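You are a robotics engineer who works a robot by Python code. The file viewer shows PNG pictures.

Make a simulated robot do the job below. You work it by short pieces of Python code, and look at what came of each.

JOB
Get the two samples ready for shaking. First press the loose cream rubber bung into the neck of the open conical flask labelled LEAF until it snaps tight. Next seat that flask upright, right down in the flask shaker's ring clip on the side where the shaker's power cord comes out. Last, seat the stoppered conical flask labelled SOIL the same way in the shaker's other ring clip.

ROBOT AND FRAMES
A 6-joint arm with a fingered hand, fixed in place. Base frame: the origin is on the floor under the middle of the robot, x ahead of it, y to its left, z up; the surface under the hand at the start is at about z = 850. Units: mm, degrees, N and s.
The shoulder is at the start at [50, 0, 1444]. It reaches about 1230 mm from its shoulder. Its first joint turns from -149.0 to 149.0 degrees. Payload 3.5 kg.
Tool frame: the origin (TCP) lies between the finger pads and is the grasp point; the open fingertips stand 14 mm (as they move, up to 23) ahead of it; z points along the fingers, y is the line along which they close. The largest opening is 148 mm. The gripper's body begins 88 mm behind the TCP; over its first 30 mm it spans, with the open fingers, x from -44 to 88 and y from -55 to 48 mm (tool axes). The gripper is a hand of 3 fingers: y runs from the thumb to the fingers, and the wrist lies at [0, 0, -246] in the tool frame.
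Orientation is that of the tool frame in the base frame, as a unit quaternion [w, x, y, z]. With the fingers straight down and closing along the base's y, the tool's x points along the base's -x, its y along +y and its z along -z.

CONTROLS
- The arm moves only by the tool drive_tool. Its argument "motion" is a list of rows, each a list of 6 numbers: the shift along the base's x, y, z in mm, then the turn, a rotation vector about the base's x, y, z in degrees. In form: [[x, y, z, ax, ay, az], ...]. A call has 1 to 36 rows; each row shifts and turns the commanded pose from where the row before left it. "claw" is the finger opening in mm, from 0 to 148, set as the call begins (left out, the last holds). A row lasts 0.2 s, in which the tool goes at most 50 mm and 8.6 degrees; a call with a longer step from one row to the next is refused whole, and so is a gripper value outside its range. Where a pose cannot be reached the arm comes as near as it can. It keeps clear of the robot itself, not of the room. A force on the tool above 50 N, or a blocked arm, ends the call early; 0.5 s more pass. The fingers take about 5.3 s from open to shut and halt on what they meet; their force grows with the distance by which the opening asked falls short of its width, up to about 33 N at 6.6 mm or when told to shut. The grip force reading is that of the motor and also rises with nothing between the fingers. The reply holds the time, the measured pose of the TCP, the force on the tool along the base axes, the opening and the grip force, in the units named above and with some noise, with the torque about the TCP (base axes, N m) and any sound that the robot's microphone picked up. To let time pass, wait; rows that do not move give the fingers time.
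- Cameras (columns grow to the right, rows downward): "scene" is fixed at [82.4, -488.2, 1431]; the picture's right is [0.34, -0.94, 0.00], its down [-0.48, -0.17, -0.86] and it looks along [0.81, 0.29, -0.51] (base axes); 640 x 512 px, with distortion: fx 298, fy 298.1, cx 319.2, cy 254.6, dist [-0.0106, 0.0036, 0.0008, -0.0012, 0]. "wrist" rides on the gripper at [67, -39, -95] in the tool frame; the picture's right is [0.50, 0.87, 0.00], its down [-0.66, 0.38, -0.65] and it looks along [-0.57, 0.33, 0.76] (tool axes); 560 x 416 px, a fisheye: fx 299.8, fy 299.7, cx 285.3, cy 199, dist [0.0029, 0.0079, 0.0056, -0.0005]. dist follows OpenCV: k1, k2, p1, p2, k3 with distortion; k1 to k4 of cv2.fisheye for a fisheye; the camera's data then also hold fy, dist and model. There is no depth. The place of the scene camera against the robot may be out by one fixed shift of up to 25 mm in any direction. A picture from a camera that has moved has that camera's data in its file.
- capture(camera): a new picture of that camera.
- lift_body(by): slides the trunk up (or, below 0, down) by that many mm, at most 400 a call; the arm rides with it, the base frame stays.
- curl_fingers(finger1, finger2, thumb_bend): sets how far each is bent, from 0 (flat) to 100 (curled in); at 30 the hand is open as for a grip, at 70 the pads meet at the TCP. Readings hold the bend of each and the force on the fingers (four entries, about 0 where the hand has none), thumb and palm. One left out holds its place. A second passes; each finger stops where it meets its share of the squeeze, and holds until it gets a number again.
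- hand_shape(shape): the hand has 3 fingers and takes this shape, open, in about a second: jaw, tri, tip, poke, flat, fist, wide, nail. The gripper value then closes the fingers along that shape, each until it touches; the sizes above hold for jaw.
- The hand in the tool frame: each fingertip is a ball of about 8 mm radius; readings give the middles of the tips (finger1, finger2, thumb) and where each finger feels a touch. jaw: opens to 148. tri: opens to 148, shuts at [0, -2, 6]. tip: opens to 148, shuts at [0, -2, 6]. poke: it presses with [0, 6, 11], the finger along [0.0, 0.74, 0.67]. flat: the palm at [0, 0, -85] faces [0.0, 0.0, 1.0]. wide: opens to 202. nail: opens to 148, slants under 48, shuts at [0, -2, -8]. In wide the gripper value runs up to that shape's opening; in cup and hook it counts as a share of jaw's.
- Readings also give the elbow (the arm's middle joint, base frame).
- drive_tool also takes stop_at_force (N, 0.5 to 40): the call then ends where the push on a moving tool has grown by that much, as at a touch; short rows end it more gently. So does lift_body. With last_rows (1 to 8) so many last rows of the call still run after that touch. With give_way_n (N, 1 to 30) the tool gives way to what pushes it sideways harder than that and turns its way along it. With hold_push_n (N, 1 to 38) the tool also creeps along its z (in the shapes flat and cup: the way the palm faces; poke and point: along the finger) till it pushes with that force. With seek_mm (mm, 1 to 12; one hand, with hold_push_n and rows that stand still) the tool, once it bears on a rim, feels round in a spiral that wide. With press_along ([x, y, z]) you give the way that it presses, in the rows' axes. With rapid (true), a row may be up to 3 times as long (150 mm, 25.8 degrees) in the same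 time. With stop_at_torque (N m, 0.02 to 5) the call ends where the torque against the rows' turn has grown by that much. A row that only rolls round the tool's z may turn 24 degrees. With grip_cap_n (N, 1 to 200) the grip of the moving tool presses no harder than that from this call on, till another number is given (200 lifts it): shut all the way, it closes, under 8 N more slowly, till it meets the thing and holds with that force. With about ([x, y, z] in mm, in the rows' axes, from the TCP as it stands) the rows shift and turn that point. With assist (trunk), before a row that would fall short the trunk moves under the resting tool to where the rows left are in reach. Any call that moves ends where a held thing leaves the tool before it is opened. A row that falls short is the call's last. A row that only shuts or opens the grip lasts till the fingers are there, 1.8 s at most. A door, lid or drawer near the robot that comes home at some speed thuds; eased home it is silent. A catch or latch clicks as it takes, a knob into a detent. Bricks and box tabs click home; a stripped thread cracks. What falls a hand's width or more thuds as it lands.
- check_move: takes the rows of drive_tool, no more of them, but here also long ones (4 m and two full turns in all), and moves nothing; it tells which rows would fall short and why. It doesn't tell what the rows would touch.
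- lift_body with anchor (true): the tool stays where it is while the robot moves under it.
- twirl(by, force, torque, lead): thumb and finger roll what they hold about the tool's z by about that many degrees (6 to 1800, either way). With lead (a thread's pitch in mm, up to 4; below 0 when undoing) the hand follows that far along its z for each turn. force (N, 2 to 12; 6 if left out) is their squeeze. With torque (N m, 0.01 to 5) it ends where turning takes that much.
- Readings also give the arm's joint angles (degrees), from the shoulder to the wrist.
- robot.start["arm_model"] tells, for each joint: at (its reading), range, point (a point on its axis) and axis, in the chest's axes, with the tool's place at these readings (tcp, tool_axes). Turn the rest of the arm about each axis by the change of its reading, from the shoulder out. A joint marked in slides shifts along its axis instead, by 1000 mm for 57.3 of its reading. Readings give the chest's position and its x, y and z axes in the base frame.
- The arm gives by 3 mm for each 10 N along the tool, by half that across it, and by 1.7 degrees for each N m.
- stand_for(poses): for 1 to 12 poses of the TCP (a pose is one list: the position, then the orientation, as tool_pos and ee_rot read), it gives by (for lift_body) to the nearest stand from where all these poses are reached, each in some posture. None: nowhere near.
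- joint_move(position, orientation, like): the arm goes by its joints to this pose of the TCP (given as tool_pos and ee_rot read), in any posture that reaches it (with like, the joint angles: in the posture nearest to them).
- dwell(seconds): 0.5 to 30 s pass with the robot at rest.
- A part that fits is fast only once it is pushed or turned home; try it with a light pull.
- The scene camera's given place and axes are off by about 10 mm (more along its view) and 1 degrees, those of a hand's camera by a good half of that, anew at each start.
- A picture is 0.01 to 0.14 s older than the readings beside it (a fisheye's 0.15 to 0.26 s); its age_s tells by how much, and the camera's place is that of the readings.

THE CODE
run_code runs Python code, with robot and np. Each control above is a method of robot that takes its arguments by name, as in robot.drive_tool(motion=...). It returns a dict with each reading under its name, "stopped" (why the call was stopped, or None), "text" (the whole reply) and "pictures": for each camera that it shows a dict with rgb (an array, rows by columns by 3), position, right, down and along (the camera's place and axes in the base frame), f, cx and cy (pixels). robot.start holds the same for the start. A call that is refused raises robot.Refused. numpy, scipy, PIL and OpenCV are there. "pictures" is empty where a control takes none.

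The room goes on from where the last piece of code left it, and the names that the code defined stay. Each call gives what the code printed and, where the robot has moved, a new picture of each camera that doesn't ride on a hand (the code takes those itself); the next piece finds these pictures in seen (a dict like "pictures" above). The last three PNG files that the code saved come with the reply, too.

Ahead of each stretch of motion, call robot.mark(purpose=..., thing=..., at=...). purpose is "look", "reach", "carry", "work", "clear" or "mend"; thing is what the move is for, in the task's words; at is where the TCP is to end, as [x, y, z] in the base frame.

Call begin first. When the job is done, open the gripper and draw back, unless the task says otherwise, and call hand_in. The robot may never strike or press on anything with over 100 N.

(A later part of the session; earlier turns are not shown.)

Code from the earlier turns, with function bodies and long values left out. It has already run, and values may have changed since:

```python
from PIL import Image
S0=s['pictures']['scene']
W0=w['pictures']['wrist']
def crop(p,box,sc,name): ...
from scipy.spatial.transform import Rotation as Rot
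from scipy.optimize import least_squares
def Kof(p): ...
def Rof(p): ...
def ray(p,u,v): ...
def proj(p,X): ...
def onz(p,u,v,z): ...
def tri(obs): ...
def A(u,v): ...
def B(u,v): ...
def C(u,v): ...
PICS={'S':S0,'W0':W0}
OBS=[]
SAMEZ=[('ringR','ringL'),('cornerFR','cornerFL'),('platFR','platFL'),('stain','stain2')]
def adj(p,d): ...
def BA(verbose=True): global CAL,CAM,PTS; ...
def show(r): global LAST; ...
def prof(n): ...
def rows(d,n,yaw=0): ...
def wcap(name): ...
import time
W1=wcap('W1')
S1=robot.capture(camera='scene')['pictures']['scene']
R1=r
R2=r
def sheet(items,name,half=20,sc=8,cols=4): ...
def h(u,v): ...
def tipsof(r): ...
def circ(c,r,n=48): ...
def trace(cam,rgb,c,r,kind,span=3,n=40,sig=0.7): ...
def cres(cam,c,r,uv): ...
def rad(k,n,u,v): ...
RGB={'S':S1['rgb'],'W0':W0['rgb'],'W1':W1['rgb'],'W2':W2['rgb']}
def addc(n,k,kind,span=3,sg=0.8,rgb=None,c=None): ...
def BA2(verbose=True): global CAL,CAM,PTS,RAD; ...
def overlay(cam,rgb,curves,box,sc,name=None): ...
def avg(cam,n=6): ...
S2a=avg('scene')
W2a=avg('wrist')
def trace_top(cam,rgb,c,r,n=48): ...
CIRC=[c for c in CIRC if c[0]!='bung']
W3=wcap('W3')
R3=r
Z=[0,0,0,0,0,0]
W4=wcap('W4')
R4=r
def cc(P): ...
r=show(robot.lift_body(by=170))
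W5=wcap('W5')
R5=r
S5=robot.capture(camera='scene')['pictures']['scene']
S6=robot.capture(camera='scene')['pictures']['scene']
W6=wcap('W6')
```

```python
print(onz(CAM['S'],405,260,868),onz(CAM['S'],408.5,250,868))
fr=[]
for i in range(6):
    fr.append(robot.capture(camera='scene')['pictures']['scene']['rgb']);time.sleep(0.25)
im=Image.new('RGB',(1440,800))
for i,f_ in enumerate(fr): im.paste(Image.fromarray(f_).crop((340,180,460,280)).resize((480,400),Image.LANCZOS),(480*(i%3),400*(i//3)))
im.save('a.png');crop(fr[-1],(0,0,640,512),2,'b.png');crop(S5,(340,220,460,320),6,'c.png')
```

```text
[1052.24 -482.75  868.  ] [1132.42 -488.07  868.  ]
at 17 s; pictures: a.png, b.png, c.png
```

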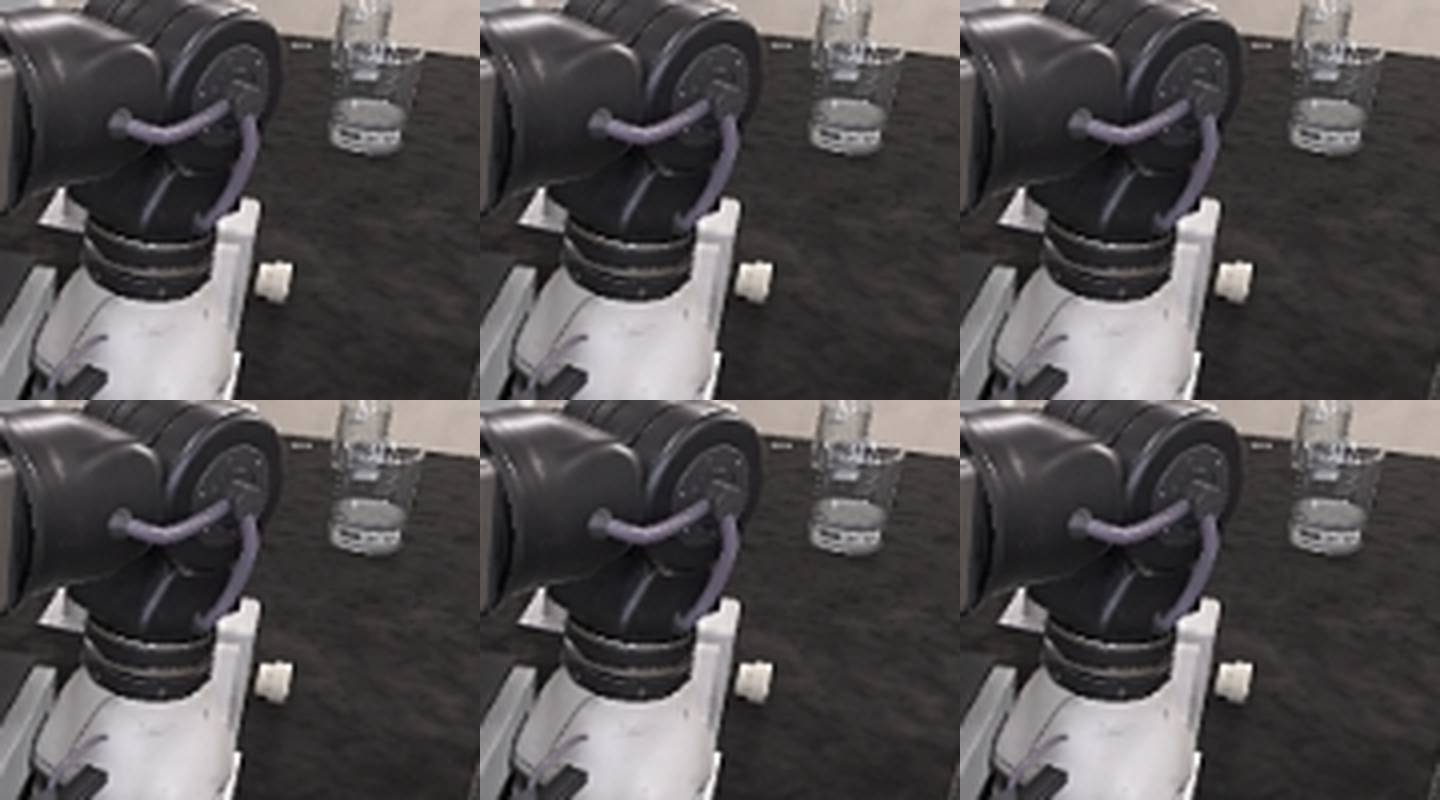

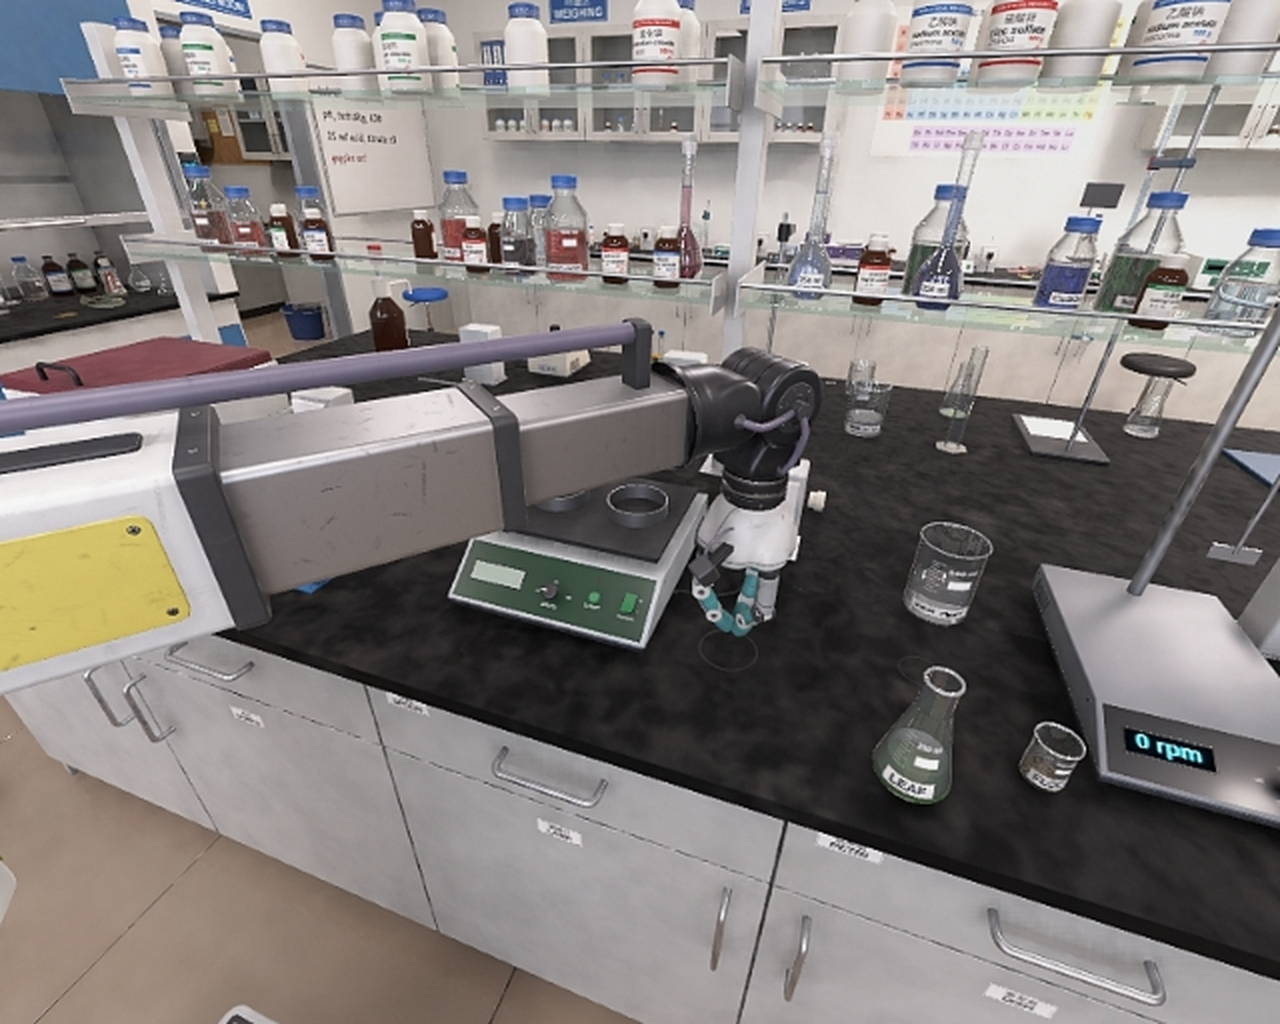

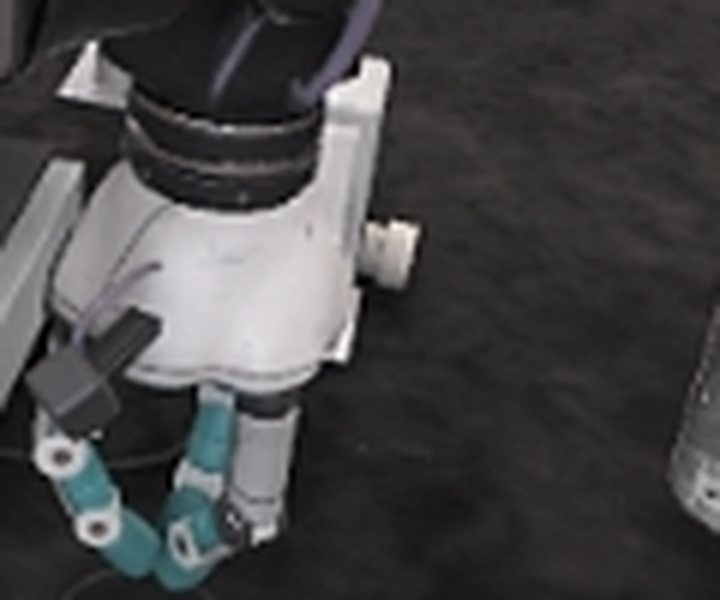

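```python
crop(S0,(350,215,420,290),14,'a.png')
crop(W1,(300,200,390,310),10,'b.png')
crop(W6,(305,280,415,410),8,'c.png')
def quat(R): return [float(v) for v in np.roll(Rot.from_matrix(R).as_quat(),1)]
def frame(az,pitch,roll=0):
    # tool z at azimuth az, pitch below horizontal; roll 0: as the start pose tipped outward
    R0=np.array([[-1,0,0],[0,1,0],[0,0,-1.]])
    return Rot.from_euler('z',az,degrees=True).as_matrix()@Rot.from_euler('y',-(90-pitch),degrees=True).as_matrix()@R0@Rot.from_euler('z',roll,degrees=True).as_matrix()
for rr in (970,980,985,990,995,1000,1005,1010):
    a=np.radians(-32);p=[50+rr*np.cos(a),rr*np.sin(a)]
    print(rr,robot.check_move(motion=[[p[0]-583.7,p[1]+430.4,0,0,0,0]])['text'][:160])
```

```text
970 every row is in reach
fingertips at the last pose, as now bent (base frame): [[871.0, -505.0, 993.0], [881.0, -514.0, 994.0], [869.0, -517.0, 994.0]]
980 every row is in reach
fingertips at the last pose, as now bent (base frame): [[879.0, -510.0, 993.0], [889.0, -520.0, 994.0], [877.0, -522.0, 994.0]]
985 every row is in reach
fingertips at the last pose, as now bent (base frame): [[883.0, -513.0, 993.0], [893.0, -522.0, 994.0], [881.0, -525.0, 994.0]]
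990 every row is in reach
fingertips at the last pose, as now bent (base frame): [[888.0, -515.0, 993.0], [898.0, -525.0, 994.0], [886.0, -527.0, 994.0]]
995 every row is in reach
fingertips at the last pose, as now bent (base frame): [[892.0, -518.0, 993.0], [902.0, -528.0, 994.0], [890.0, -530.0, 994.0]]
1000 would fall short: row 1 (row 1: joint 2, 3 at its end (1 is at the shoulder); short by 8.0 mm and 0.0 degrees; no clear posture reaches the last pose from here;
1005 would fall short: row 1 (row 1: joint 2, 3 at its end (1 is at the shoulder); short by 13.0 mm and 0.0 degrees; no clear posture reaches the last pose from here
1010 would fall short: row 1 (row 1: joint 2, 3 at its end (1 is at the shoulder); short by 18.0 mm and 0.0 degrees; no clear posture reaches the last pose from here
at 17 s; pictures: scene, a.png, b.png, c.png
```

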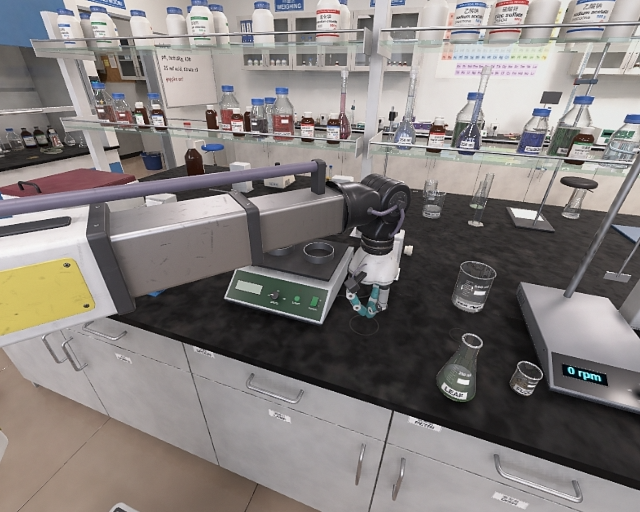

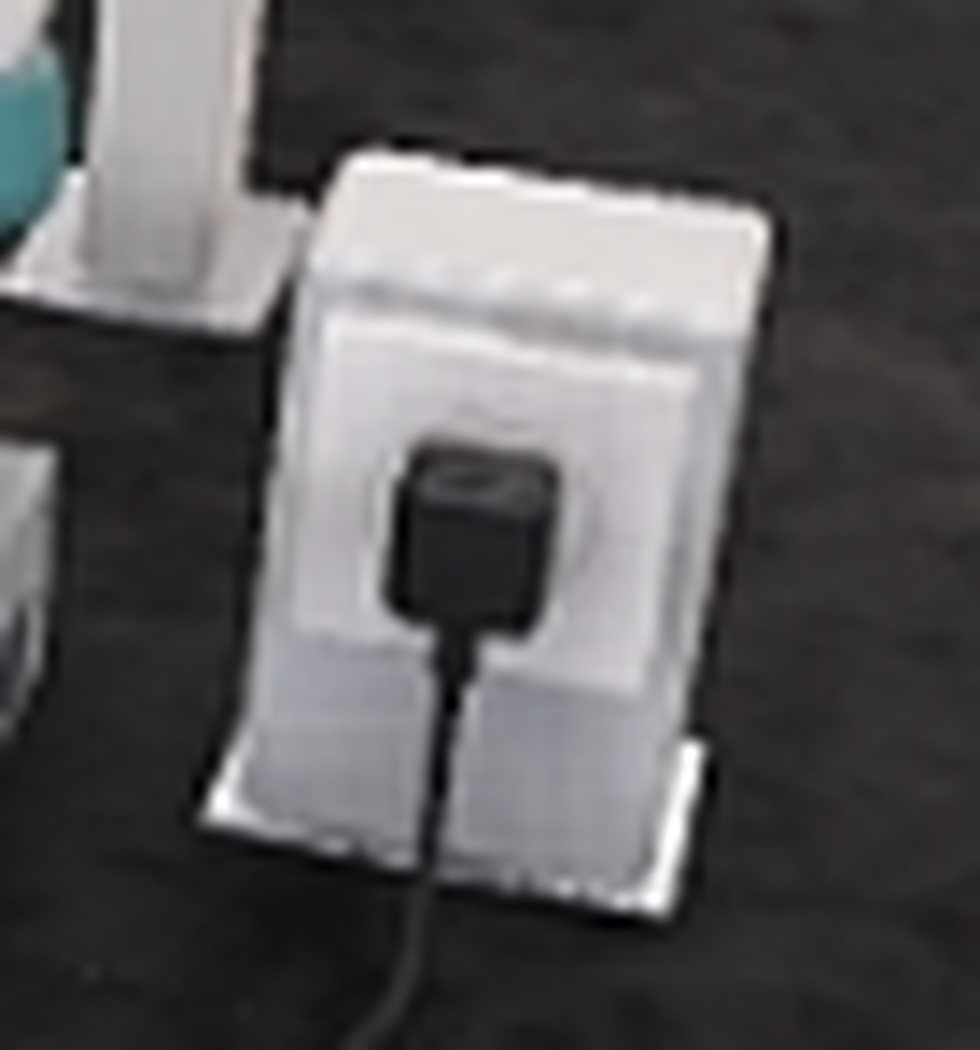

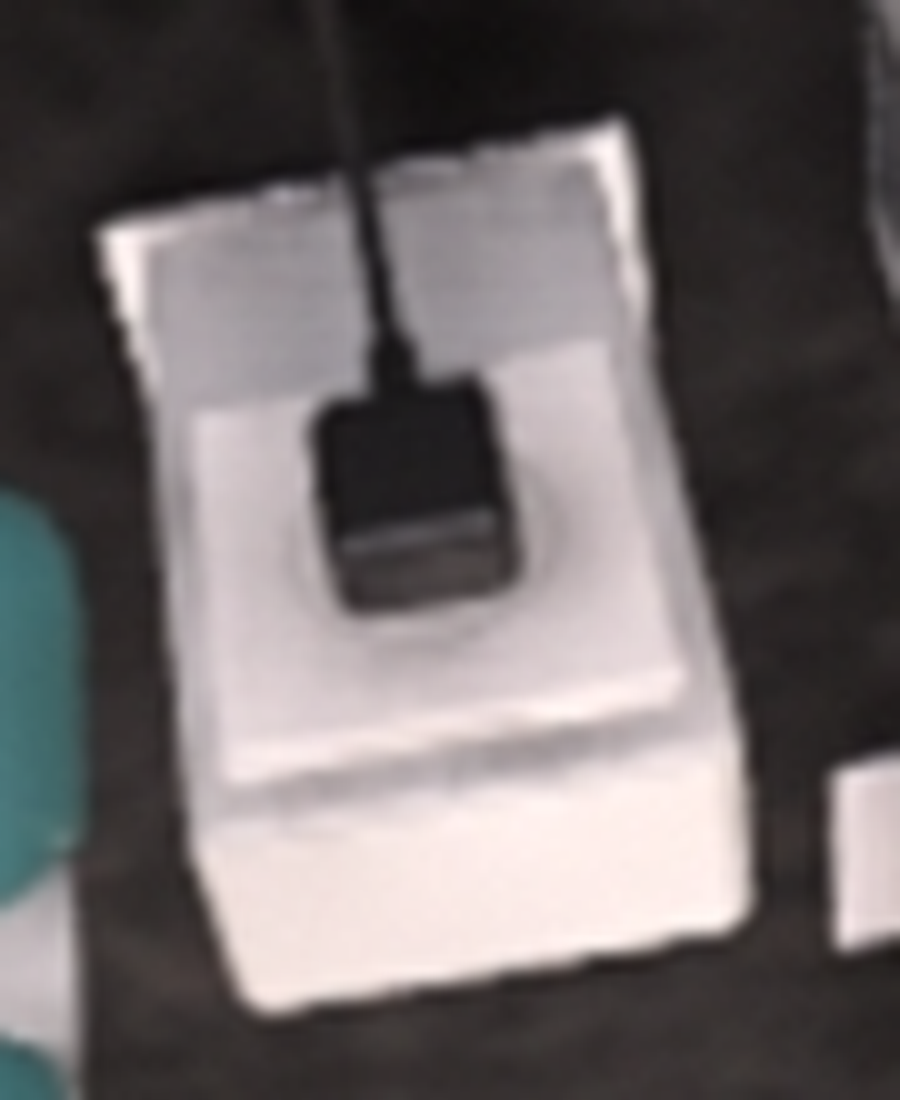

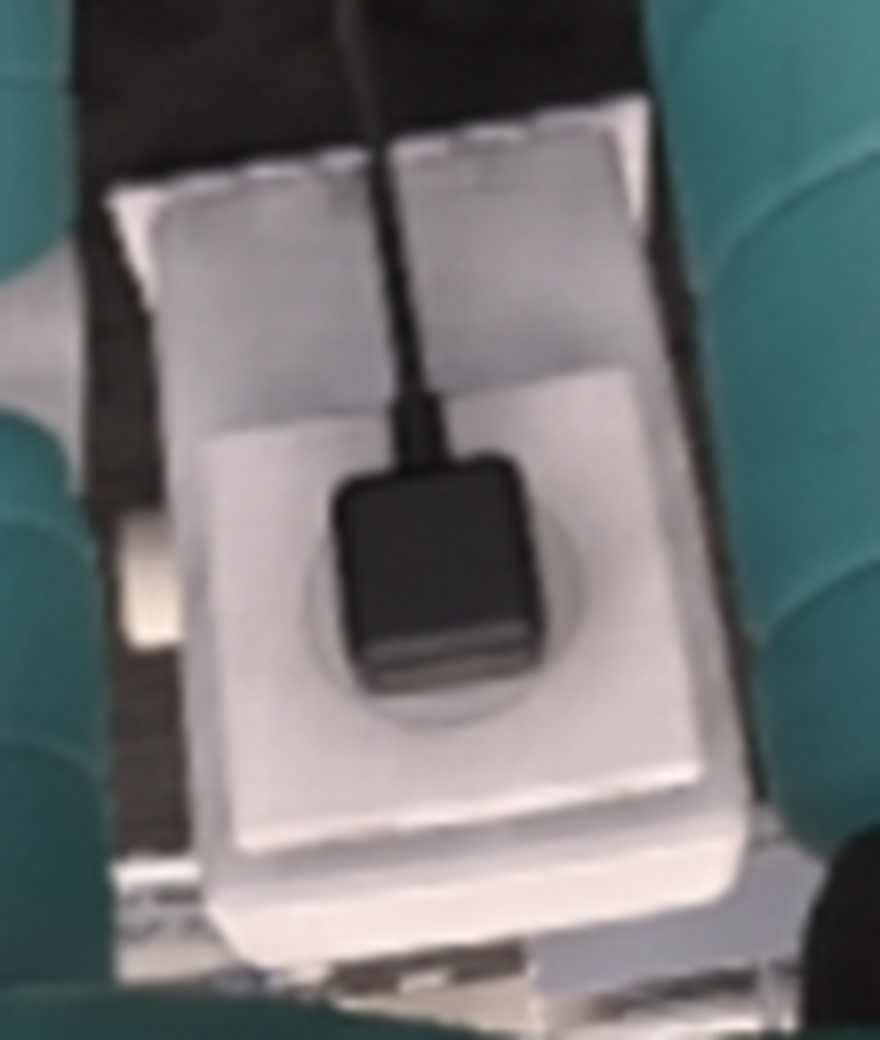

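```python
PICS['W3']=W3;PICS['W6']=W6;RGB['W3']=W3['rgb'];RGB['W6']=W6['rgb']
for k in ('W3','W6'): CAM[k]=adj(PICS[k],CAL[6:12])
def cr(x0,y0,sc): return lambda u,v:(x0+(u+.5)/sc-.5,y0+(v+.5)/sc-.5)
a_,b_,c_=cr(350,215,14),cr(300,200,10),cr(305,280,8)
for n,pa,pb,pc in [('plTL',(325,313),(684,686),(704,778)),('plTR',(697,370),(226,782),(239,853)),('plBL',(297,632),(606,338),(628,366)),('plBR',(640,697),(192,410),(206,438))]:
    OBS+= [(n,'S',*a_(*pa),.6),(n,'W1',*b_(*pb),.6),(n,'W6',*c_(*pc),.6)]
OBS+=[('sockL','W6',*c_(648,98),.7),('sockR','W6',*c_(110,192),.7),('sockL','W3',*h(804,740),.8),('sockR','W3',*h(650,765),.8),('led','W6',*h(1045,377),.7),('start','W6',*h(1041,325),.8)]
OBS+=[('topBL','S',*a_(350,150),1),('topBL','W1',*b_(750,925),1),('topBR','S',*a_(770,208),1),('topBR','W1',*b_(255,1018),1),('topBR','W6',*c_(255,968),1.5),
('jar','S',*h(956,542),.7),('jar','W1',*h(402,536),1.)]
SAMEZ+=[('plTL','plTR'),('plBL','plBR'),('sockL','sockR'),('topBL','topBR')]
for k,rgb in (('S',S2a),('W0',W0['rgb']),('W1',W1['rgb']),('W2',W2a),('W3',W3['rgb'])):
    CIRC.append(('bung',k,trace_top(CAM[k],rgb,PTS['bung'] if k!='W3' else [584.4,-429.5,865],19),1.0))
addc('stain','W3','ridge',5);addc('mouth','W6','ridge',4,sg=2);addc('ringR','W6','ridge',3,sg=1.5)
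BA2()
for nm,(u,v),z in [('platebackR',a_(703,745),853),('topFR',a_(752,335),PTS['topBR'][2]),('postplateFR',a_(250,332),853),('jarbase',h(938,608),850),('stirBL',h(1040,565),900),('stirFLbase',h(1100,778),852)]: print(nm,onz(CAM['S'],u,v,z))
```

```text
cal [ 2.26 10.22 13.07  0.53  0.83 -0.79 -0.99 -3.19 -6.72  0.02 -0.04 -0.13] 
sd [3.05 1.91 1.63 0.16 0.28 0.18 0.93 0.83 1.28 0.13 0.23 0.23] rms 0.4428405470746943 max 6.776456175524823
bung [ 584.05 -430.1   863.92] [1.28 0.76 1.45] 19.1
cornerFL [640.41 -11.26 871.19] [2.79 2.7  3.01] 0
cornerFR [ 642.06 -307.57  871.21] [1.96 1.25 3.  ] 0
jar [ 902.99 -682.58  962.82] [7.23 3.66 4.97] 0
led [ 698.23 -223.56  916.39] [1.97 1.45 1.78] 0
mouth [ 581.35 -635.96  988.35] [1.77 0.98 1.33] 17.0
plBL [ 938.28 -372.97  911.86] [4.03 2.16 2.63] 0
plBR [ 937.32 -454.53  911.89] [4.11 2.13 2.63] 0
plTL [ 940.11 -372.57  994.42] [3.63 2.09 1.96] 0
plTR [ 943.78 -455.41  994.39] [3.77 2.11 1.96] 0
platFL [735.83 -25.65 942.78] [3.85 3.53 3.56] 0
platFR [ 735.39 -291.72  942.77] [3.31 1.68 3.55] 0
ringL [846.49 -91.36 966.66] [2.95 1.96 1.82] 46.0
ringR [ 847.36 -224.16  966.72] [2.6  1.65 1.76] 46.2
sockL [ 944.37 -357.94  851.02] [3.17 2.14 2.18] 0
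sockR [ 944.15 -470.2   851.  ] [3.43 2.2  2.2 ] 0
soilbung [ 922.63  152.38 1008.22] [10.4  10.02  6.12] 0
stain [ 700.6  -409.88  849.02] [1.5  1.01 1.48] 38.4
stain2 [ 750.6  -654.77  849.01] [2.51 1.92 1.55] 0
start [ 676.18 -223.51  903.61] [1.99 1.43 1.91] 0
topBL [1013.6  -364.14 1002.73] [8.38 2.99 4.18] 0
topBR [1016.68 -462.02 1002.73] [8.96 2.81 4.15] 0
platebackR [1019.82 -469.1   853.  ]
topFR [ 946.98 -465.1  1002.73]
postplateFR [1203.63 -315.43  853.  ]
jarbase [ 896.67 -687.13  850.  ]
stirBL [ 993.5  -825.88  900.  ]
stirFLbase [ 644.57 -832.48  852.  ]
at 17 s; pictures: none, as the robot has not moved
```

```python
def armframe(r):
    a=-np.radians(r['joint angles'][0]);o=np.array([50,0,r['tool_pos'][2]+246]);
    return o,np.array([np.cos(a),np.sin(a),0]),np.array([-np.sin(a),np.cos(a),0])
def boxpts(o,e,l,r0,r1,hw,hh,n=60):
    P=[]
    for sy in(-1,1):
        for sz in(-1,1): P+=[o+e*t+l*hw*sy+np.array([0,0,hh*sz]) for t in np.linspace(r0,r1,n)]
    for t in (r1,):
        for s_ in np.linspace(-1,1,20):
            for sg in(-1,1): P+=[o+e*t+l*hw*sg+np.array([0,0,hh*s_]),o+e*t+l*hw*s_+np.array([0,0,hh*sg])]
    return np.array(P)
def ring(o,u,v,r,n=60):
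    a=np.linspace(0,2*np.pi,n,endpoint=False);return o+r*(np.outer(np.cos(a),u)+np.outer(np.sin(a),v))
EZ=np.array([0,0,1.])
def armcurves(r):
    o,e,l=armframe(r);q3,q4=np.radians(r['joint angles'][2:4])*1000;w=o+e*(440+q3+q4)
    return [boxpts(o,e,l,150,320,60,70),boxpts(o,e,l,320,330+q3,48,56,20),boxpts(o,e,l,330+q3,340+q3+q4,38,42,20),ring(w-e*100,l,EZ,50),ring(w-l*45,e,EZ,45),np.r_[ring(w-EZ*90,e,l,35),ring(w-EZ*150,e,l,48)]]
overlay(CAM['S'],S0['rgb'],armcurves(robot.start),(0,0,380,250),4,'a.png')
overlay(CAM['S'],S2a,armcurves(R2),(0,190,430,420),3,'b.png')
overlay(CAM['S'],S1['rgb'],armcurves(R1),(0,0,460,260),3,'c.png');
```

```text
at 17 s; pictures: a.png, b.png, c.png
```

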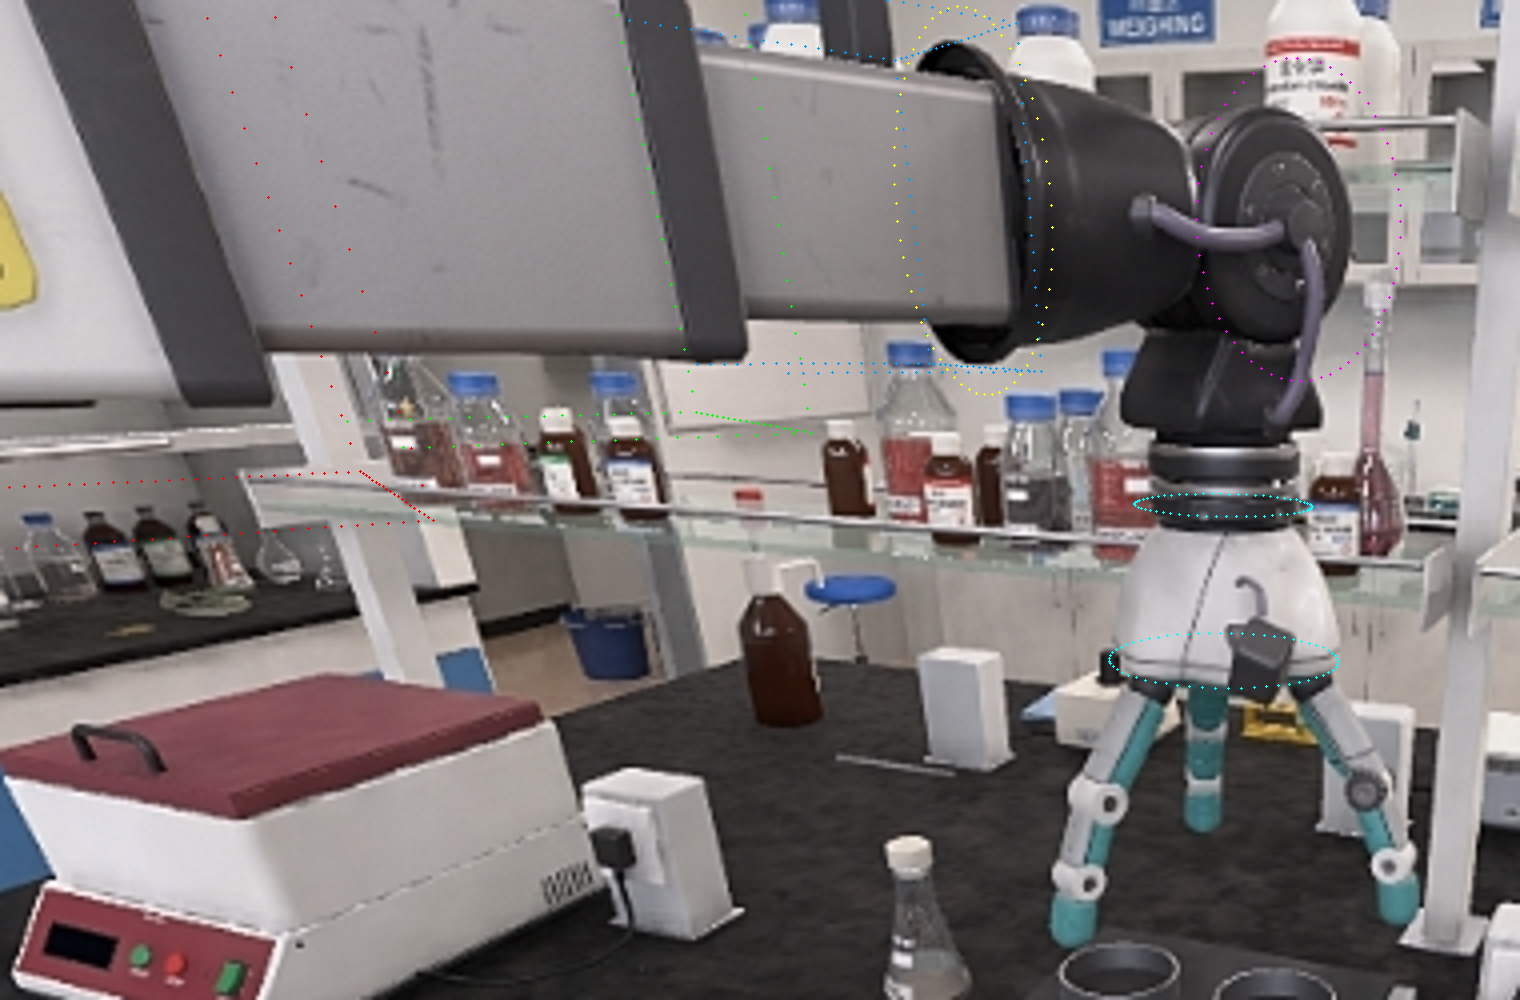

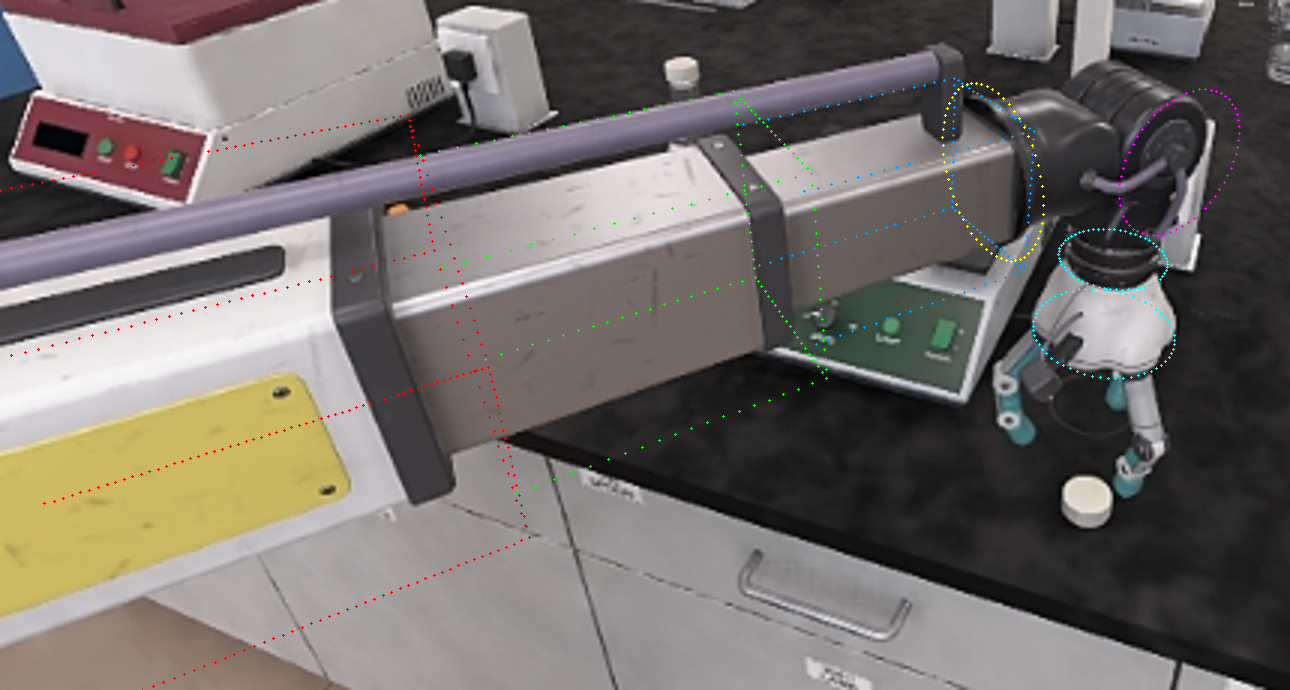

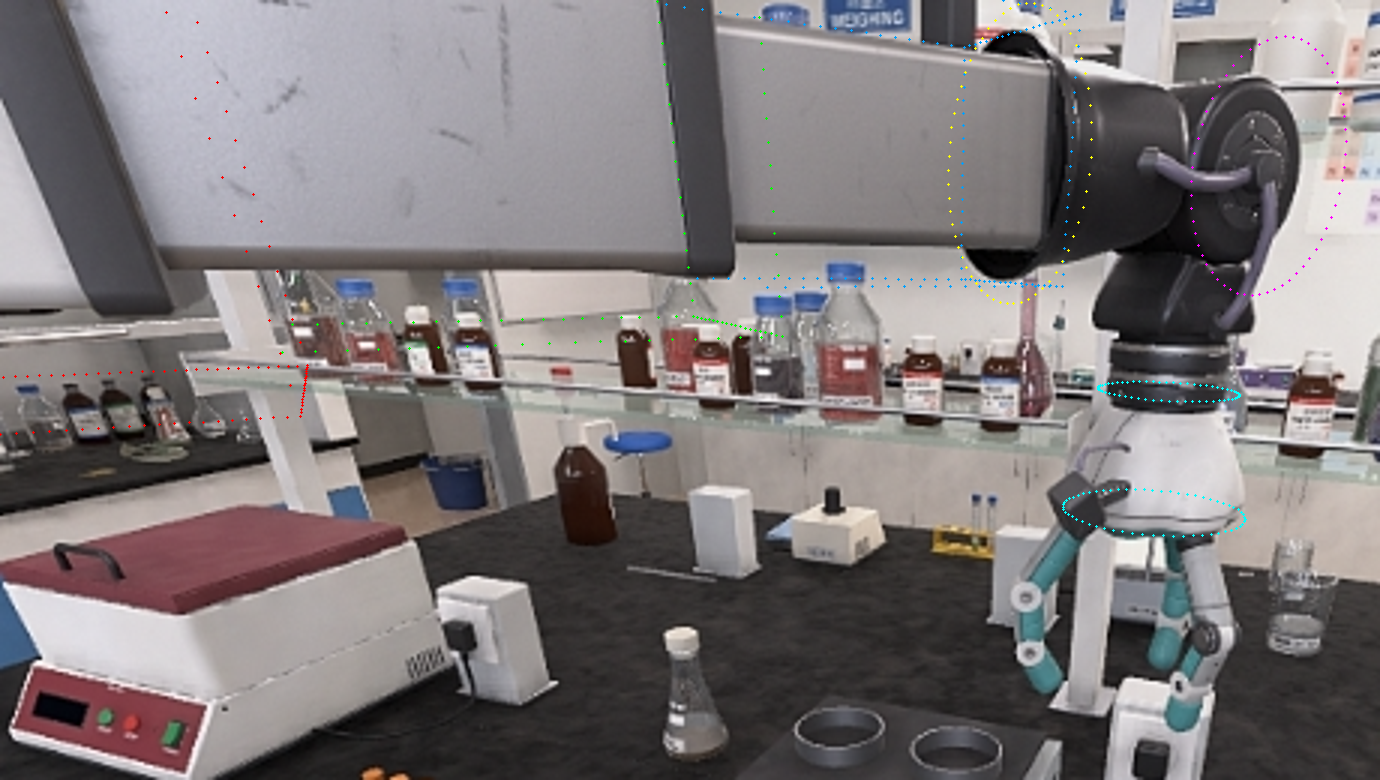

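```python
def Rz(a): return Rot.from_euler('z',a,degrees=True).as_matrix()
def Ry(a): return Rot.from_euler('y',a,degrees=True).as_matrix()
def Rx(a): return Rot.from_euler('x',a,degrees=True).as_matrix()
R0=np.diag([-1,1,-1.]);RC=(Rz(-30.2)@Ry(90)).T@R0@Rz(120.2)
def fk(q,zw):
    j1,rr,j5,j6,j7=q;R=Rz(-j1)@Rx(j5)@Ry(-j6)@RC@Rz(j7);w=np.array([50,0,zw])+Rz(-j1)@[rr,0,0];return w+R[:,2]*245.7,R,w
def ik(T,R,q0):
    w=np.array(T)-R[:,2]*245.7
    f=least_squares(lambda q:np.r_[fk(q,w[2])[0]-T,200*Rot.from_matrix(fk(q,w[2])[1]@R.T).as_rotvec()],q0);return f.x,w[2]
def pose(r): return np.array(r['tool_pos']),Rot.from_quat(np.roll(r['ee_rot'],-1)).as_matrix()
def qnow(r):
    j=r['joint angles'];return ik(*pose(r),[j[0],440+np.radians(j[2]+j[3])*1000,j[4],j[5],j[6]])
print(qnow(R5))
S6a=avg('scene')
crop(S6a,(396,238,420,262),36,'a.png')
for x in (1080,1100,1130,1160):
    o,d=ray(CAM['S'],*h(742,312));print('shelf',o+d*(x-o[0])/d[0])
crop(W0,(0,280,280,416),5,'b.png');crop(S0,(330,110,470,245),7,'c.png')
# shelf front rail: two scene points on a line of constant x and z
print([onz(CAM['S'],*h(*p),1260) for p in [(745,287),(1262,326),(130,237),(715,283)]])
print([onz(CAM['W0'],*h(*p),1260) for p in [(5,740),(140,806)]])
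```

```text
(array([ 38.92, 685.76,   0.11, -90.03, -84.11]), np.float64(1244.7995080775784))
shelf [1080.   -315.81 1211.12]
shelf [1100.   -312.33 1206.99]
shelf [1130.   -307.11 1200.81]
shelf [1160.   -301.89 1194.62]
[array([1018.53, -327.21, 1260.  ]), array([1051.85, -968.14, 1260.  ]), array([1040.46, 1011.96, 1260.  ]), array([1031.81, -278.43, 1260.  ])]
[array([1088.47, -550.78, 1260.  ]), array([1204.9 , -431.55, 1260.  ])]
at 17 s; pictures: a.png, b.png, c.png
```

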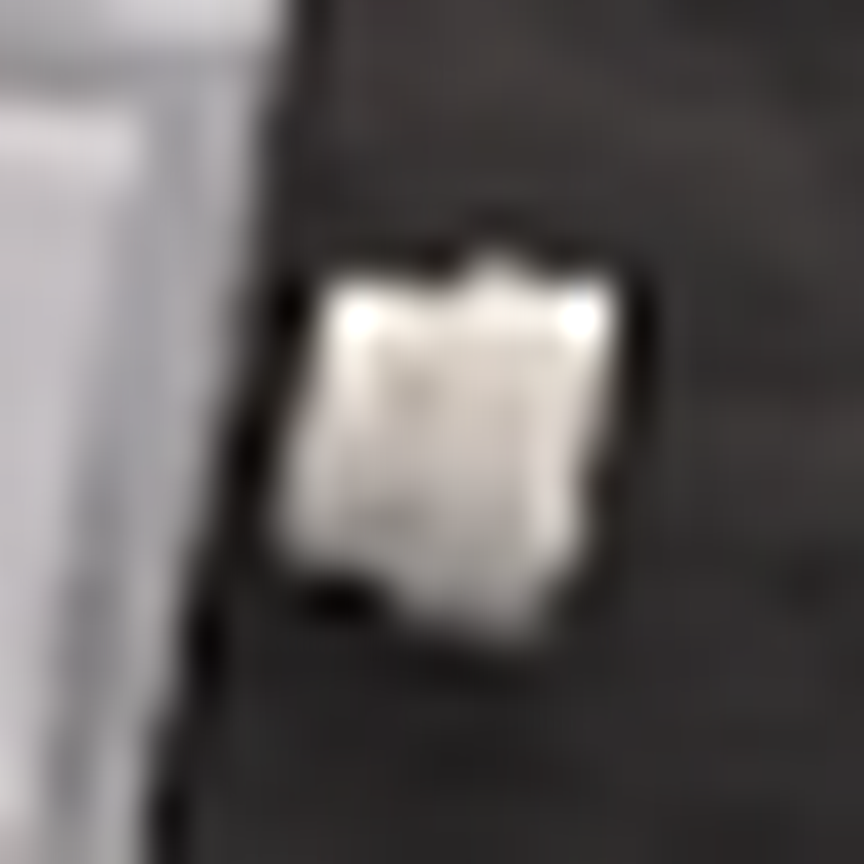

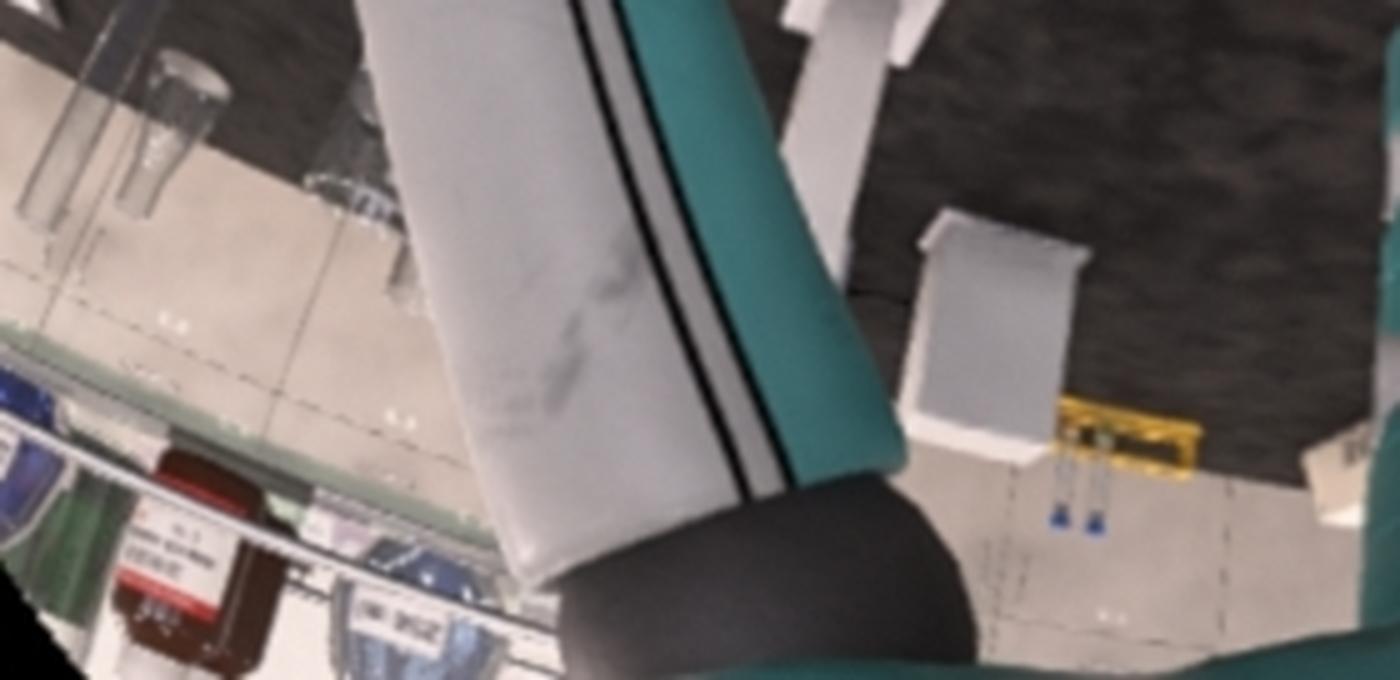

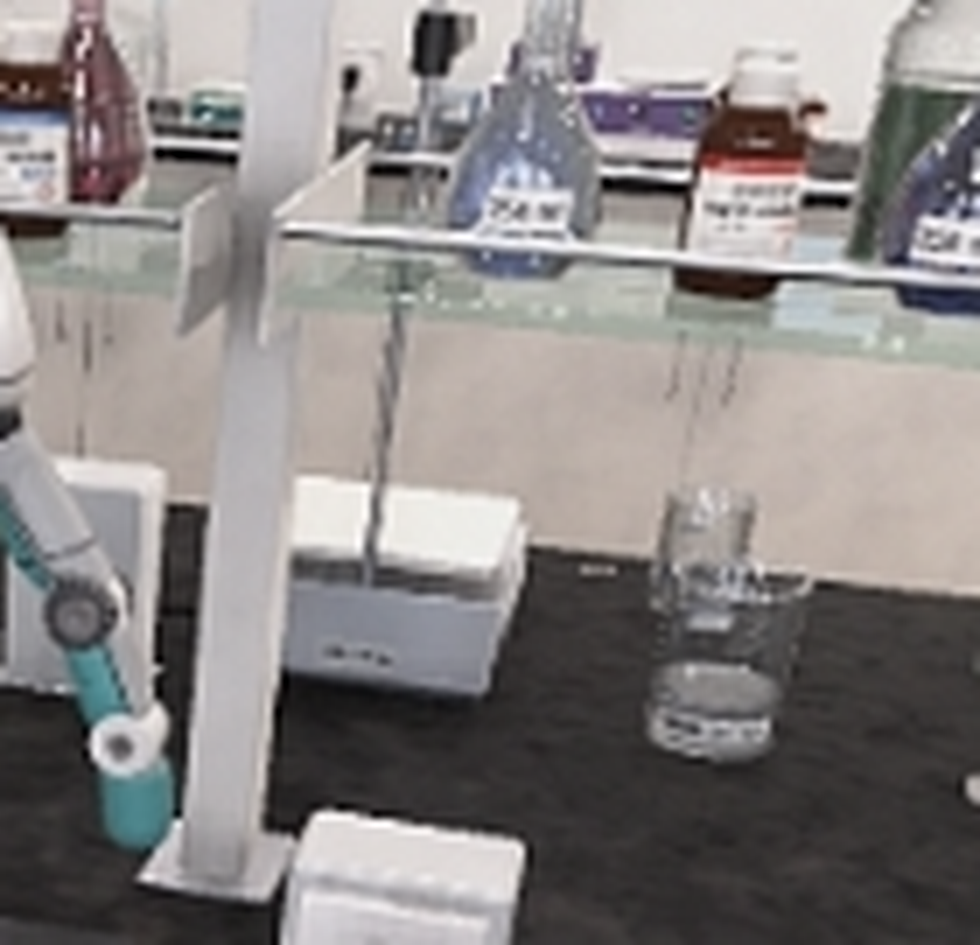

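```python
BUNG=onz(CAM['S'],409.5,250.0,868);print(BUNG, onz(CAM['S'],405.0,250.0,868),onz(CAM['W6'],*c_(122,580),868))
def toolray(k,r,u,v):
    T,R=pose(r);o,d=ray(CAM[k] if isinstance(k,str) else k,u,v);return R.T@(o-T),R.T@d
e1=np.array([.866,.5,0]);n1=np.array([.5,-.866,0])
for k,r,pts in (('W0',robot.start,[(988,416),(954,270)]),('W2',R2,[(967,415),(859,298)]),('W3',R3,[(937,415),(817,310)]),('W6',R5,[(803,445),(684,363)])):
    out=[]
    for p,off in zip(pts,(10.5,9.5)):
        o,d=toolray(k,r,*h(*p));X=o+d*(off-o@n1)/(d@n1);out.append([X@e1,X[2]])
    print(k,np.array(out).ravel())
for k,r,pts in (('W0',robot.start,[(195,417),(217,270)]),('W2',R2,[(203,417),(348,322)]),('W3',R3,[(236,416),(387,338)]),('W6',R5,[(396,447),(533,392)])):
    out=[]
    for p,off in zip(pts,(12,10)):
        o,d=toolray(k,r,*h(*p));X=o+d*(off-o[0])/(d[0]);out.append([-X[1],X[2]])
    print('thumb',k,np.array(out).ravel())
```

```text
[1136.76 -490.16  868.  ] [1130.34 -474.01  868.  ] [1134.78 -500.65  868.  ]
W0 [ 65.24 -49.37  76.53 -18.21]
W2 [ 62.7  -49.53  59.08 -17.77]
W3 [ 57.93 -48.91  50.54 -17.82]
W6 [ 40.87 -43.59  26.75 -15.2 ]
thumb W0 [ 63.8  -50.49  75.74 -19.9 ]
thumb W2 [ 60.4  -50.3   49.17 -19.09]
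thumb W3 [ 56.62 -49.95  42.33 -21.31]
thumb W6 [ 35.94 -42.65  15.22 -16.81]
at 17 s; pictures: none, as the robot has not moved
```

```python
DIRS=[np.array([.866,.5,0]),np.array([-.866,.5,0]),np.array([0,-1.,0])]
def handpts(rho):
    P=[]
    for d,p in zip(DIRS,rho):
        pip=np.interp(p,[8,38,47.6,82],[41,58,62.7,65.2]);dip=np.interp(p,[8,38,47.6,82],[27,50.5,59,76.5])
        J=[(34,-93,13),(pip,-49,11),(dip,-18,9.5),(p,6,8.5)]
        for a,b in zip(J[:-1],J[1:]):
            for t in np.linspace(0,1,5):
                r_,z_,s_=np.array(a)*(1-t)+np.array(b)*t;P.append([*(d*r_+EZ*z_),s_])
    nf=len(P)
    for z_,rr in ((-88,48),(-100,48),(-112,47),(-124,44),(-136,38),(-150,31),(-175,31),(-185,42),(-205,42)):
        for a in np.radians(np.arange(0,360,15)): P.append([np.clip(rr*np.cos(a),-44,44),rr*np.sin(a),z_,0])
    P.append([74,-43,-104,20]);P.append([0,0,-246,45])
    return np.array(P),nf
def dbox(P,lo,hi):
    d=np.maximum(np.array(lo)-P,P-np.array(hi));return np.linalg.norm(np.maximum(d,0),axis=1)+np.minimum(d.max(1),0)
def dcyl(P,c,r,top):
    d=np.stack([np.hypot(P[:,0]-c[0],P[:,1]-c[1])-r,P[:,2]-top],1);return np.linalg.norm(np.maximum(d,0),axis=1)+np.minimum(d.max(1),0)
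def dshaker(P): return np.maximum(dbox(P,[640,-310,800],[985,-8,945]),((P[:,2]-871)*.73-(P[:,0]-640)*.68))
OBST={'table':lambda P:dbox(P,[490,-3000,0],[2000,3000,849]),'post':lambda P:dbox(P,[944,-465.5,800],[1019,-363,1004]),'plug':lambda P:dbox(P,[908,-436,850],[944,-392,980]),'shaker':dshaker,
 'rings':lambda P:np.minimum(dcyl(P,(847,-224),48,967),dcyl(P,(847,-91),48,967)),'jar':lambda P:dcyl(P,(900,-684),52,968),'leaf':lambda P:dcyl(P,(581,-636),43,990),'shelf':lambda P:dbox(P,[1080,-3000,1195],[1400,3000,1800]),'small':lambda P:dcyl(P,(628,-775),28,915),'stir':lambda P:dbox(P,[635,-1100,800],[1000,-820,910])}
def clear(q,zw,rho):
    T,R,w=fk(q,zw);H,nf=handpts(rho);P=T+H[:,:3]@R.T;S=H[:,3]
    e=Rz(-q[0])[:,0];l=Rz(-q[0])[:,1];o=np.array([50,0,zw]);mid=330+(q[1]-440)/2+10
    Q=np.r_[boxpts(o,e,l,300,mid,36,41,30),boxpts(o,e,l,mid,q[1]-100,28,31,40),ring(w-e*100,l,EZ,43,24),ring(w-e*60,l,EZ,40,24)]
    P=np.r_[P,Q];S=np.r_[S,np.zeros(len(Q))]
    return {k:round(float((f(P)-S).min()),1) for k,f in OBST.items()}
def sidepose(j1,zw,ty,tz,roll=0,rr=991.5):
    w=np.array([50,0,zw])+Rz(-j1)@[rr,0,0];dy,dz=ty-w[1],tz-zw;z=np.array([np.sqrt(245.7**2-dy**2-dz**2),dy,dz])/245.7
    x=np.cross(-EZ,z);x/=np.linalg.norm(x);R=np.stack([x,np.cross(z,x),z],1)@Rz(roll);T=w+245.7*z
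    return T,R,ik(T,R,[j1,rr,76,-45,100])[0]
def tipat(T,R,i,y):
    p0=T+R@(EZ*6);d=R@DIRS[i];s=(y-p0[1])/d[1];return s,p0+s*d
for j1 in (32,32.3,32.6,33):
  for zw in (915,930):
    for ty,roll in ((-493,0),(-500,0),(-504,8)):
        T,R,q=sidepose(j1,zw,ty,885,roll)
        s1,p1=tipat(T,R,0,-507);s2,p2=tipat(T,R,1,-475)
        rho=[max(tipat(T,R,0,-518)[0],10),tipat(T,R,1,-458)[0],60];c=clear(q,zw,rho)
        print(j1,zw,ty,roll,'pinch',(p1-BUNG)[[0,2]].round(0),(p2-BUNG)[[0,2]].round(0),np.round([s1,s2]),np.round(rho),{k:v for k,v in c.items() if v<40})
print(q)
```

```text
32 915 -493 0 pinch [3. 8.] [-2.  6.] [17. 20.] [30. 40. 60.] {'table': -0.9, 'post': -1.3, 'plug': 39.8, 'shaker': 21.8}
32 915 -500 0 pinch [ 3. 12.] [-2.  2.] [ 9. 29.] [21. 48. 60.] {'table': -0.9, 'post': 2.3, 'shaker': 21.8}
32 915 -504 8 pinch [ 3. 14.] [-1.  5.] [ 4. 31.] [18. 49. 60.] {'table': -0.5, 'post': 3.2, 'shaker': 21.8}
32 930 -493 0 pinch [-0.  8.] [-5.  6.] [17. 20.] [30. 40. 60.] {'table': 3.9, 'post': -1.6, 'plug': 39.8, 'shaker': 23.8}
32 930 -500 0 pinch [ 0. 12.] [-5.  2.] [ 9. 29.] [21. 49. 60.] {'table': 0.5, 'post': 2.1, 'shaker': 23.8}
32 930 -504 8 pinch [ 0. 13.] [-4.  4.] [ 4. 31.] [18. 50. 60.] {'table': 5.3, 'post': 3.3, 'shaker': 23.8}
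32.3 915 -493 0 pinch [-1.  8.] [-6.  6.] [17. 20.] [30. 40. 60.] {'table': -0.9, 'post': 0.6, 'shaker': 25.3}
32.3 915 -500 0 pinch [-0. 12.] [-5.  2.] [ 9. 28.] [22. 48. 60.] {'table': -0.9, 'post': 4.2, 'shaker': 25.3}
32.3 915 -504 8 pinch [-0. 13.] [-5.  5.] [ 5. 31.] [18. 49. 60.] {'table': -0.5, 'post': 5.3, 'shaker': 25.3}
32.3 930 -493 0 pinch [-3.  7.] [-9.  6.] [17. 20.] [30. 41. 60.] {'table': 3.9, 'post': 0.5, 'shaker': 26.5}
32.3 930 -500 0 pinch [-3. 12.] [-9.  2.] [ 9. 29.] [22. 49. 60.] {'table': 0.5, 'post': 4.2, 'shaker': 26.5}
32.3 930 -504 8 pinch [-3. 13.] [-8.  4.] [ 5. 31.] [18. 50. 60.] {'table': 5.3, 'post': 5.4, 'shaker': 26.5}
32.6 915 -493 0 pinch [-4.  8.] [-9.  6.] [17. 20.] [30. 40. 60.] {'table': -0.9, 'post': 1.2, 'shaker': 28.7}
32.6 915 -500 0 pinch [-4. 12.] [-9.  2.] [ 9. 28.] [22. 48. 60.] {'table': -0.9, 'post': 5.4, 'shaker': 28.7}
32.6 915 -504 8 pinch [-3. 13.] [-9.  5.] [ 5. 31.] [19. 50. 60.] {'table': -0.5, 'post': 6.9, 'shaker': 28.7}
32.6 930 -493 0 pinch [-7.  7.] [-12.   6.] [17. 20.] [30. 41. 60.] {'table': 3.9, 'post': 0.9, 'shaker': 29.9}
32.6 930 -500 0 pinch [-6. 11.] [-13.   2.] [ 9. 29.] [22. 49. 60.] {'table': 0.5, 'post': 5.2, 'shaker': 29.9}
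32.6 930 -504 8 pinch [-6. 13.] [-12.   4.] [ 5. 31.] [19. 50. 60.] {'table': 5.3, 'post': 6.2, 'shaker': 29.9}
33 915 -493 0 pinch [-8.  8.] [-15.   6.] [18. 20.] [30. 40. 60.] {'table': -0.9, 'post': 3.2, 'shaker': 33.4}
33 915 -500 0 pinch [-8. 12.] [-15.   2.] [ 9. 28.] [22. 49. 60.] {'table': -0.9, 'post': 7.0, 'shaker': 33.4}
33 915 -504 8 pinch [-8. 13.] [-14.   5.] [ 5. 31.] [19. 50. 60.] {'table': -0.5, 'post': 7.9, 'shaker': 33.4}
33 930 -493 0 pinch [-11.   7.] [-18.   6.] [17. 20.] [30. 41. 60.] {'table': 3.8, 'post': 1.4, 'shaker': 33.4}
33 930 -500 0 pinch [-11.  11.] [-18.   2.] [ 9. 29.] [22. 49. 60.] {'table': 0.5, 'post': 5.2, 'shaker': 33.4}
33 930 -504 8 pinch [-11.  13.] [-17.   4.] [ 5. 31.] [19. 50. 60.] {'table': 5.3, 'post': 6.1, 'shaker': 33.4}
[ 33.   991.5   74.32 -42.65 109.67]
at 17 s; pictures: none, as the robot has not moved
```

```python
def jrows(qa,qb,zw,n,blend=None):
    s=np.r_[0,np.cumsum(prof(n) if blend is None else blend)];out=[];prev=fk(qa,zw)
    for t in s[1:]:
        cur=fk(np.array(qa)*(1-t)+np.array(qb)*t,zw)
        out.append([float(v) for v in np.r_[cur[0]-prev[0],np.degrees(Rot.from_matrix(cur[1]@prev[1].T).as_rotvec())]]);prev=cur
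    return out
def trap(n,k=4):
    v=np.minimum(np.minimum(np.arange(1,n+1),np.arange(n,0,-1)),k).astype(float);return v/v.sum()
def pathclear(qa,za,qb,zb,rho,n=25):
    cs=[clear(np.array(qa)*(1-t)+np.array(qb)*t,za*(1-t)+zb*t,rho) for t in np.linspace(0,1,n)]
    return {k:min(c[k] for c in cs) for k in cs[0] if min(c[k] for c in cs)<80}
Tg,Rg,qg=sidepose(32.4,925,-503,884,12);print(Tg,qg,clear(qg,925,[20,48,60]))
qa,za=qnow(R5);qb=qg.copy();qb[1]=880
m=jrows(qa,qb,za,32,trap(32));M=np.array(m)
print(np.linalg.norm(M[:,:3],axis=1).max(),np.linalg.norm(M[:,3:],axis=1).max(),fk(qb,za)[0])
rho=[38,38,38]
print(pathclear(qa,za,qb,za,rho),pathclear(qb,za,qb,1118,rho),pathclear(qb,1118,qg,1118,rho),pathclear(qg,1118,qg,975,rho))
print(robot.check_move(motion=m)['text'])
```

```text
[1127.75 -503.    884.  ] [ 32.4  991.5   74.98 -40.08 113.6 ] {'table': 0.6, 'post': 5.0, 'plug': 46.7, 'shaker': 26.4, 'rings': 161.9, 'jar': 56.3, 'leaf': 181.5, 'shelf': 230.5, 'small': 274.1, 'stir': 209.0}
19.674416111778864 8.956740984714058 [1033.61 -443.26 1203.8 ]
{'post': 73.6, 'plug': 77.5, 'shelf': 24.9} {'post': 36.7, 'plug': 65.9, 'shelf': 24.9} {'post': 36.7, 'plug': 65.9, 'shelf': 42.9} {'table': 43.9, 'post': 5.0, 'plug': 46.7, 'shaker': 42.0, 'jar': 56.5, 'shelf': 42.9}
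every row is in reach
fingertips at the last pose, as now bent (base frame): [[1040.0, -447.0, 1197.0], [1037.0, -434.0, 1200.0], [1040.0, -442.0, 1209.0]]
at 17 s; pictures: scene
```

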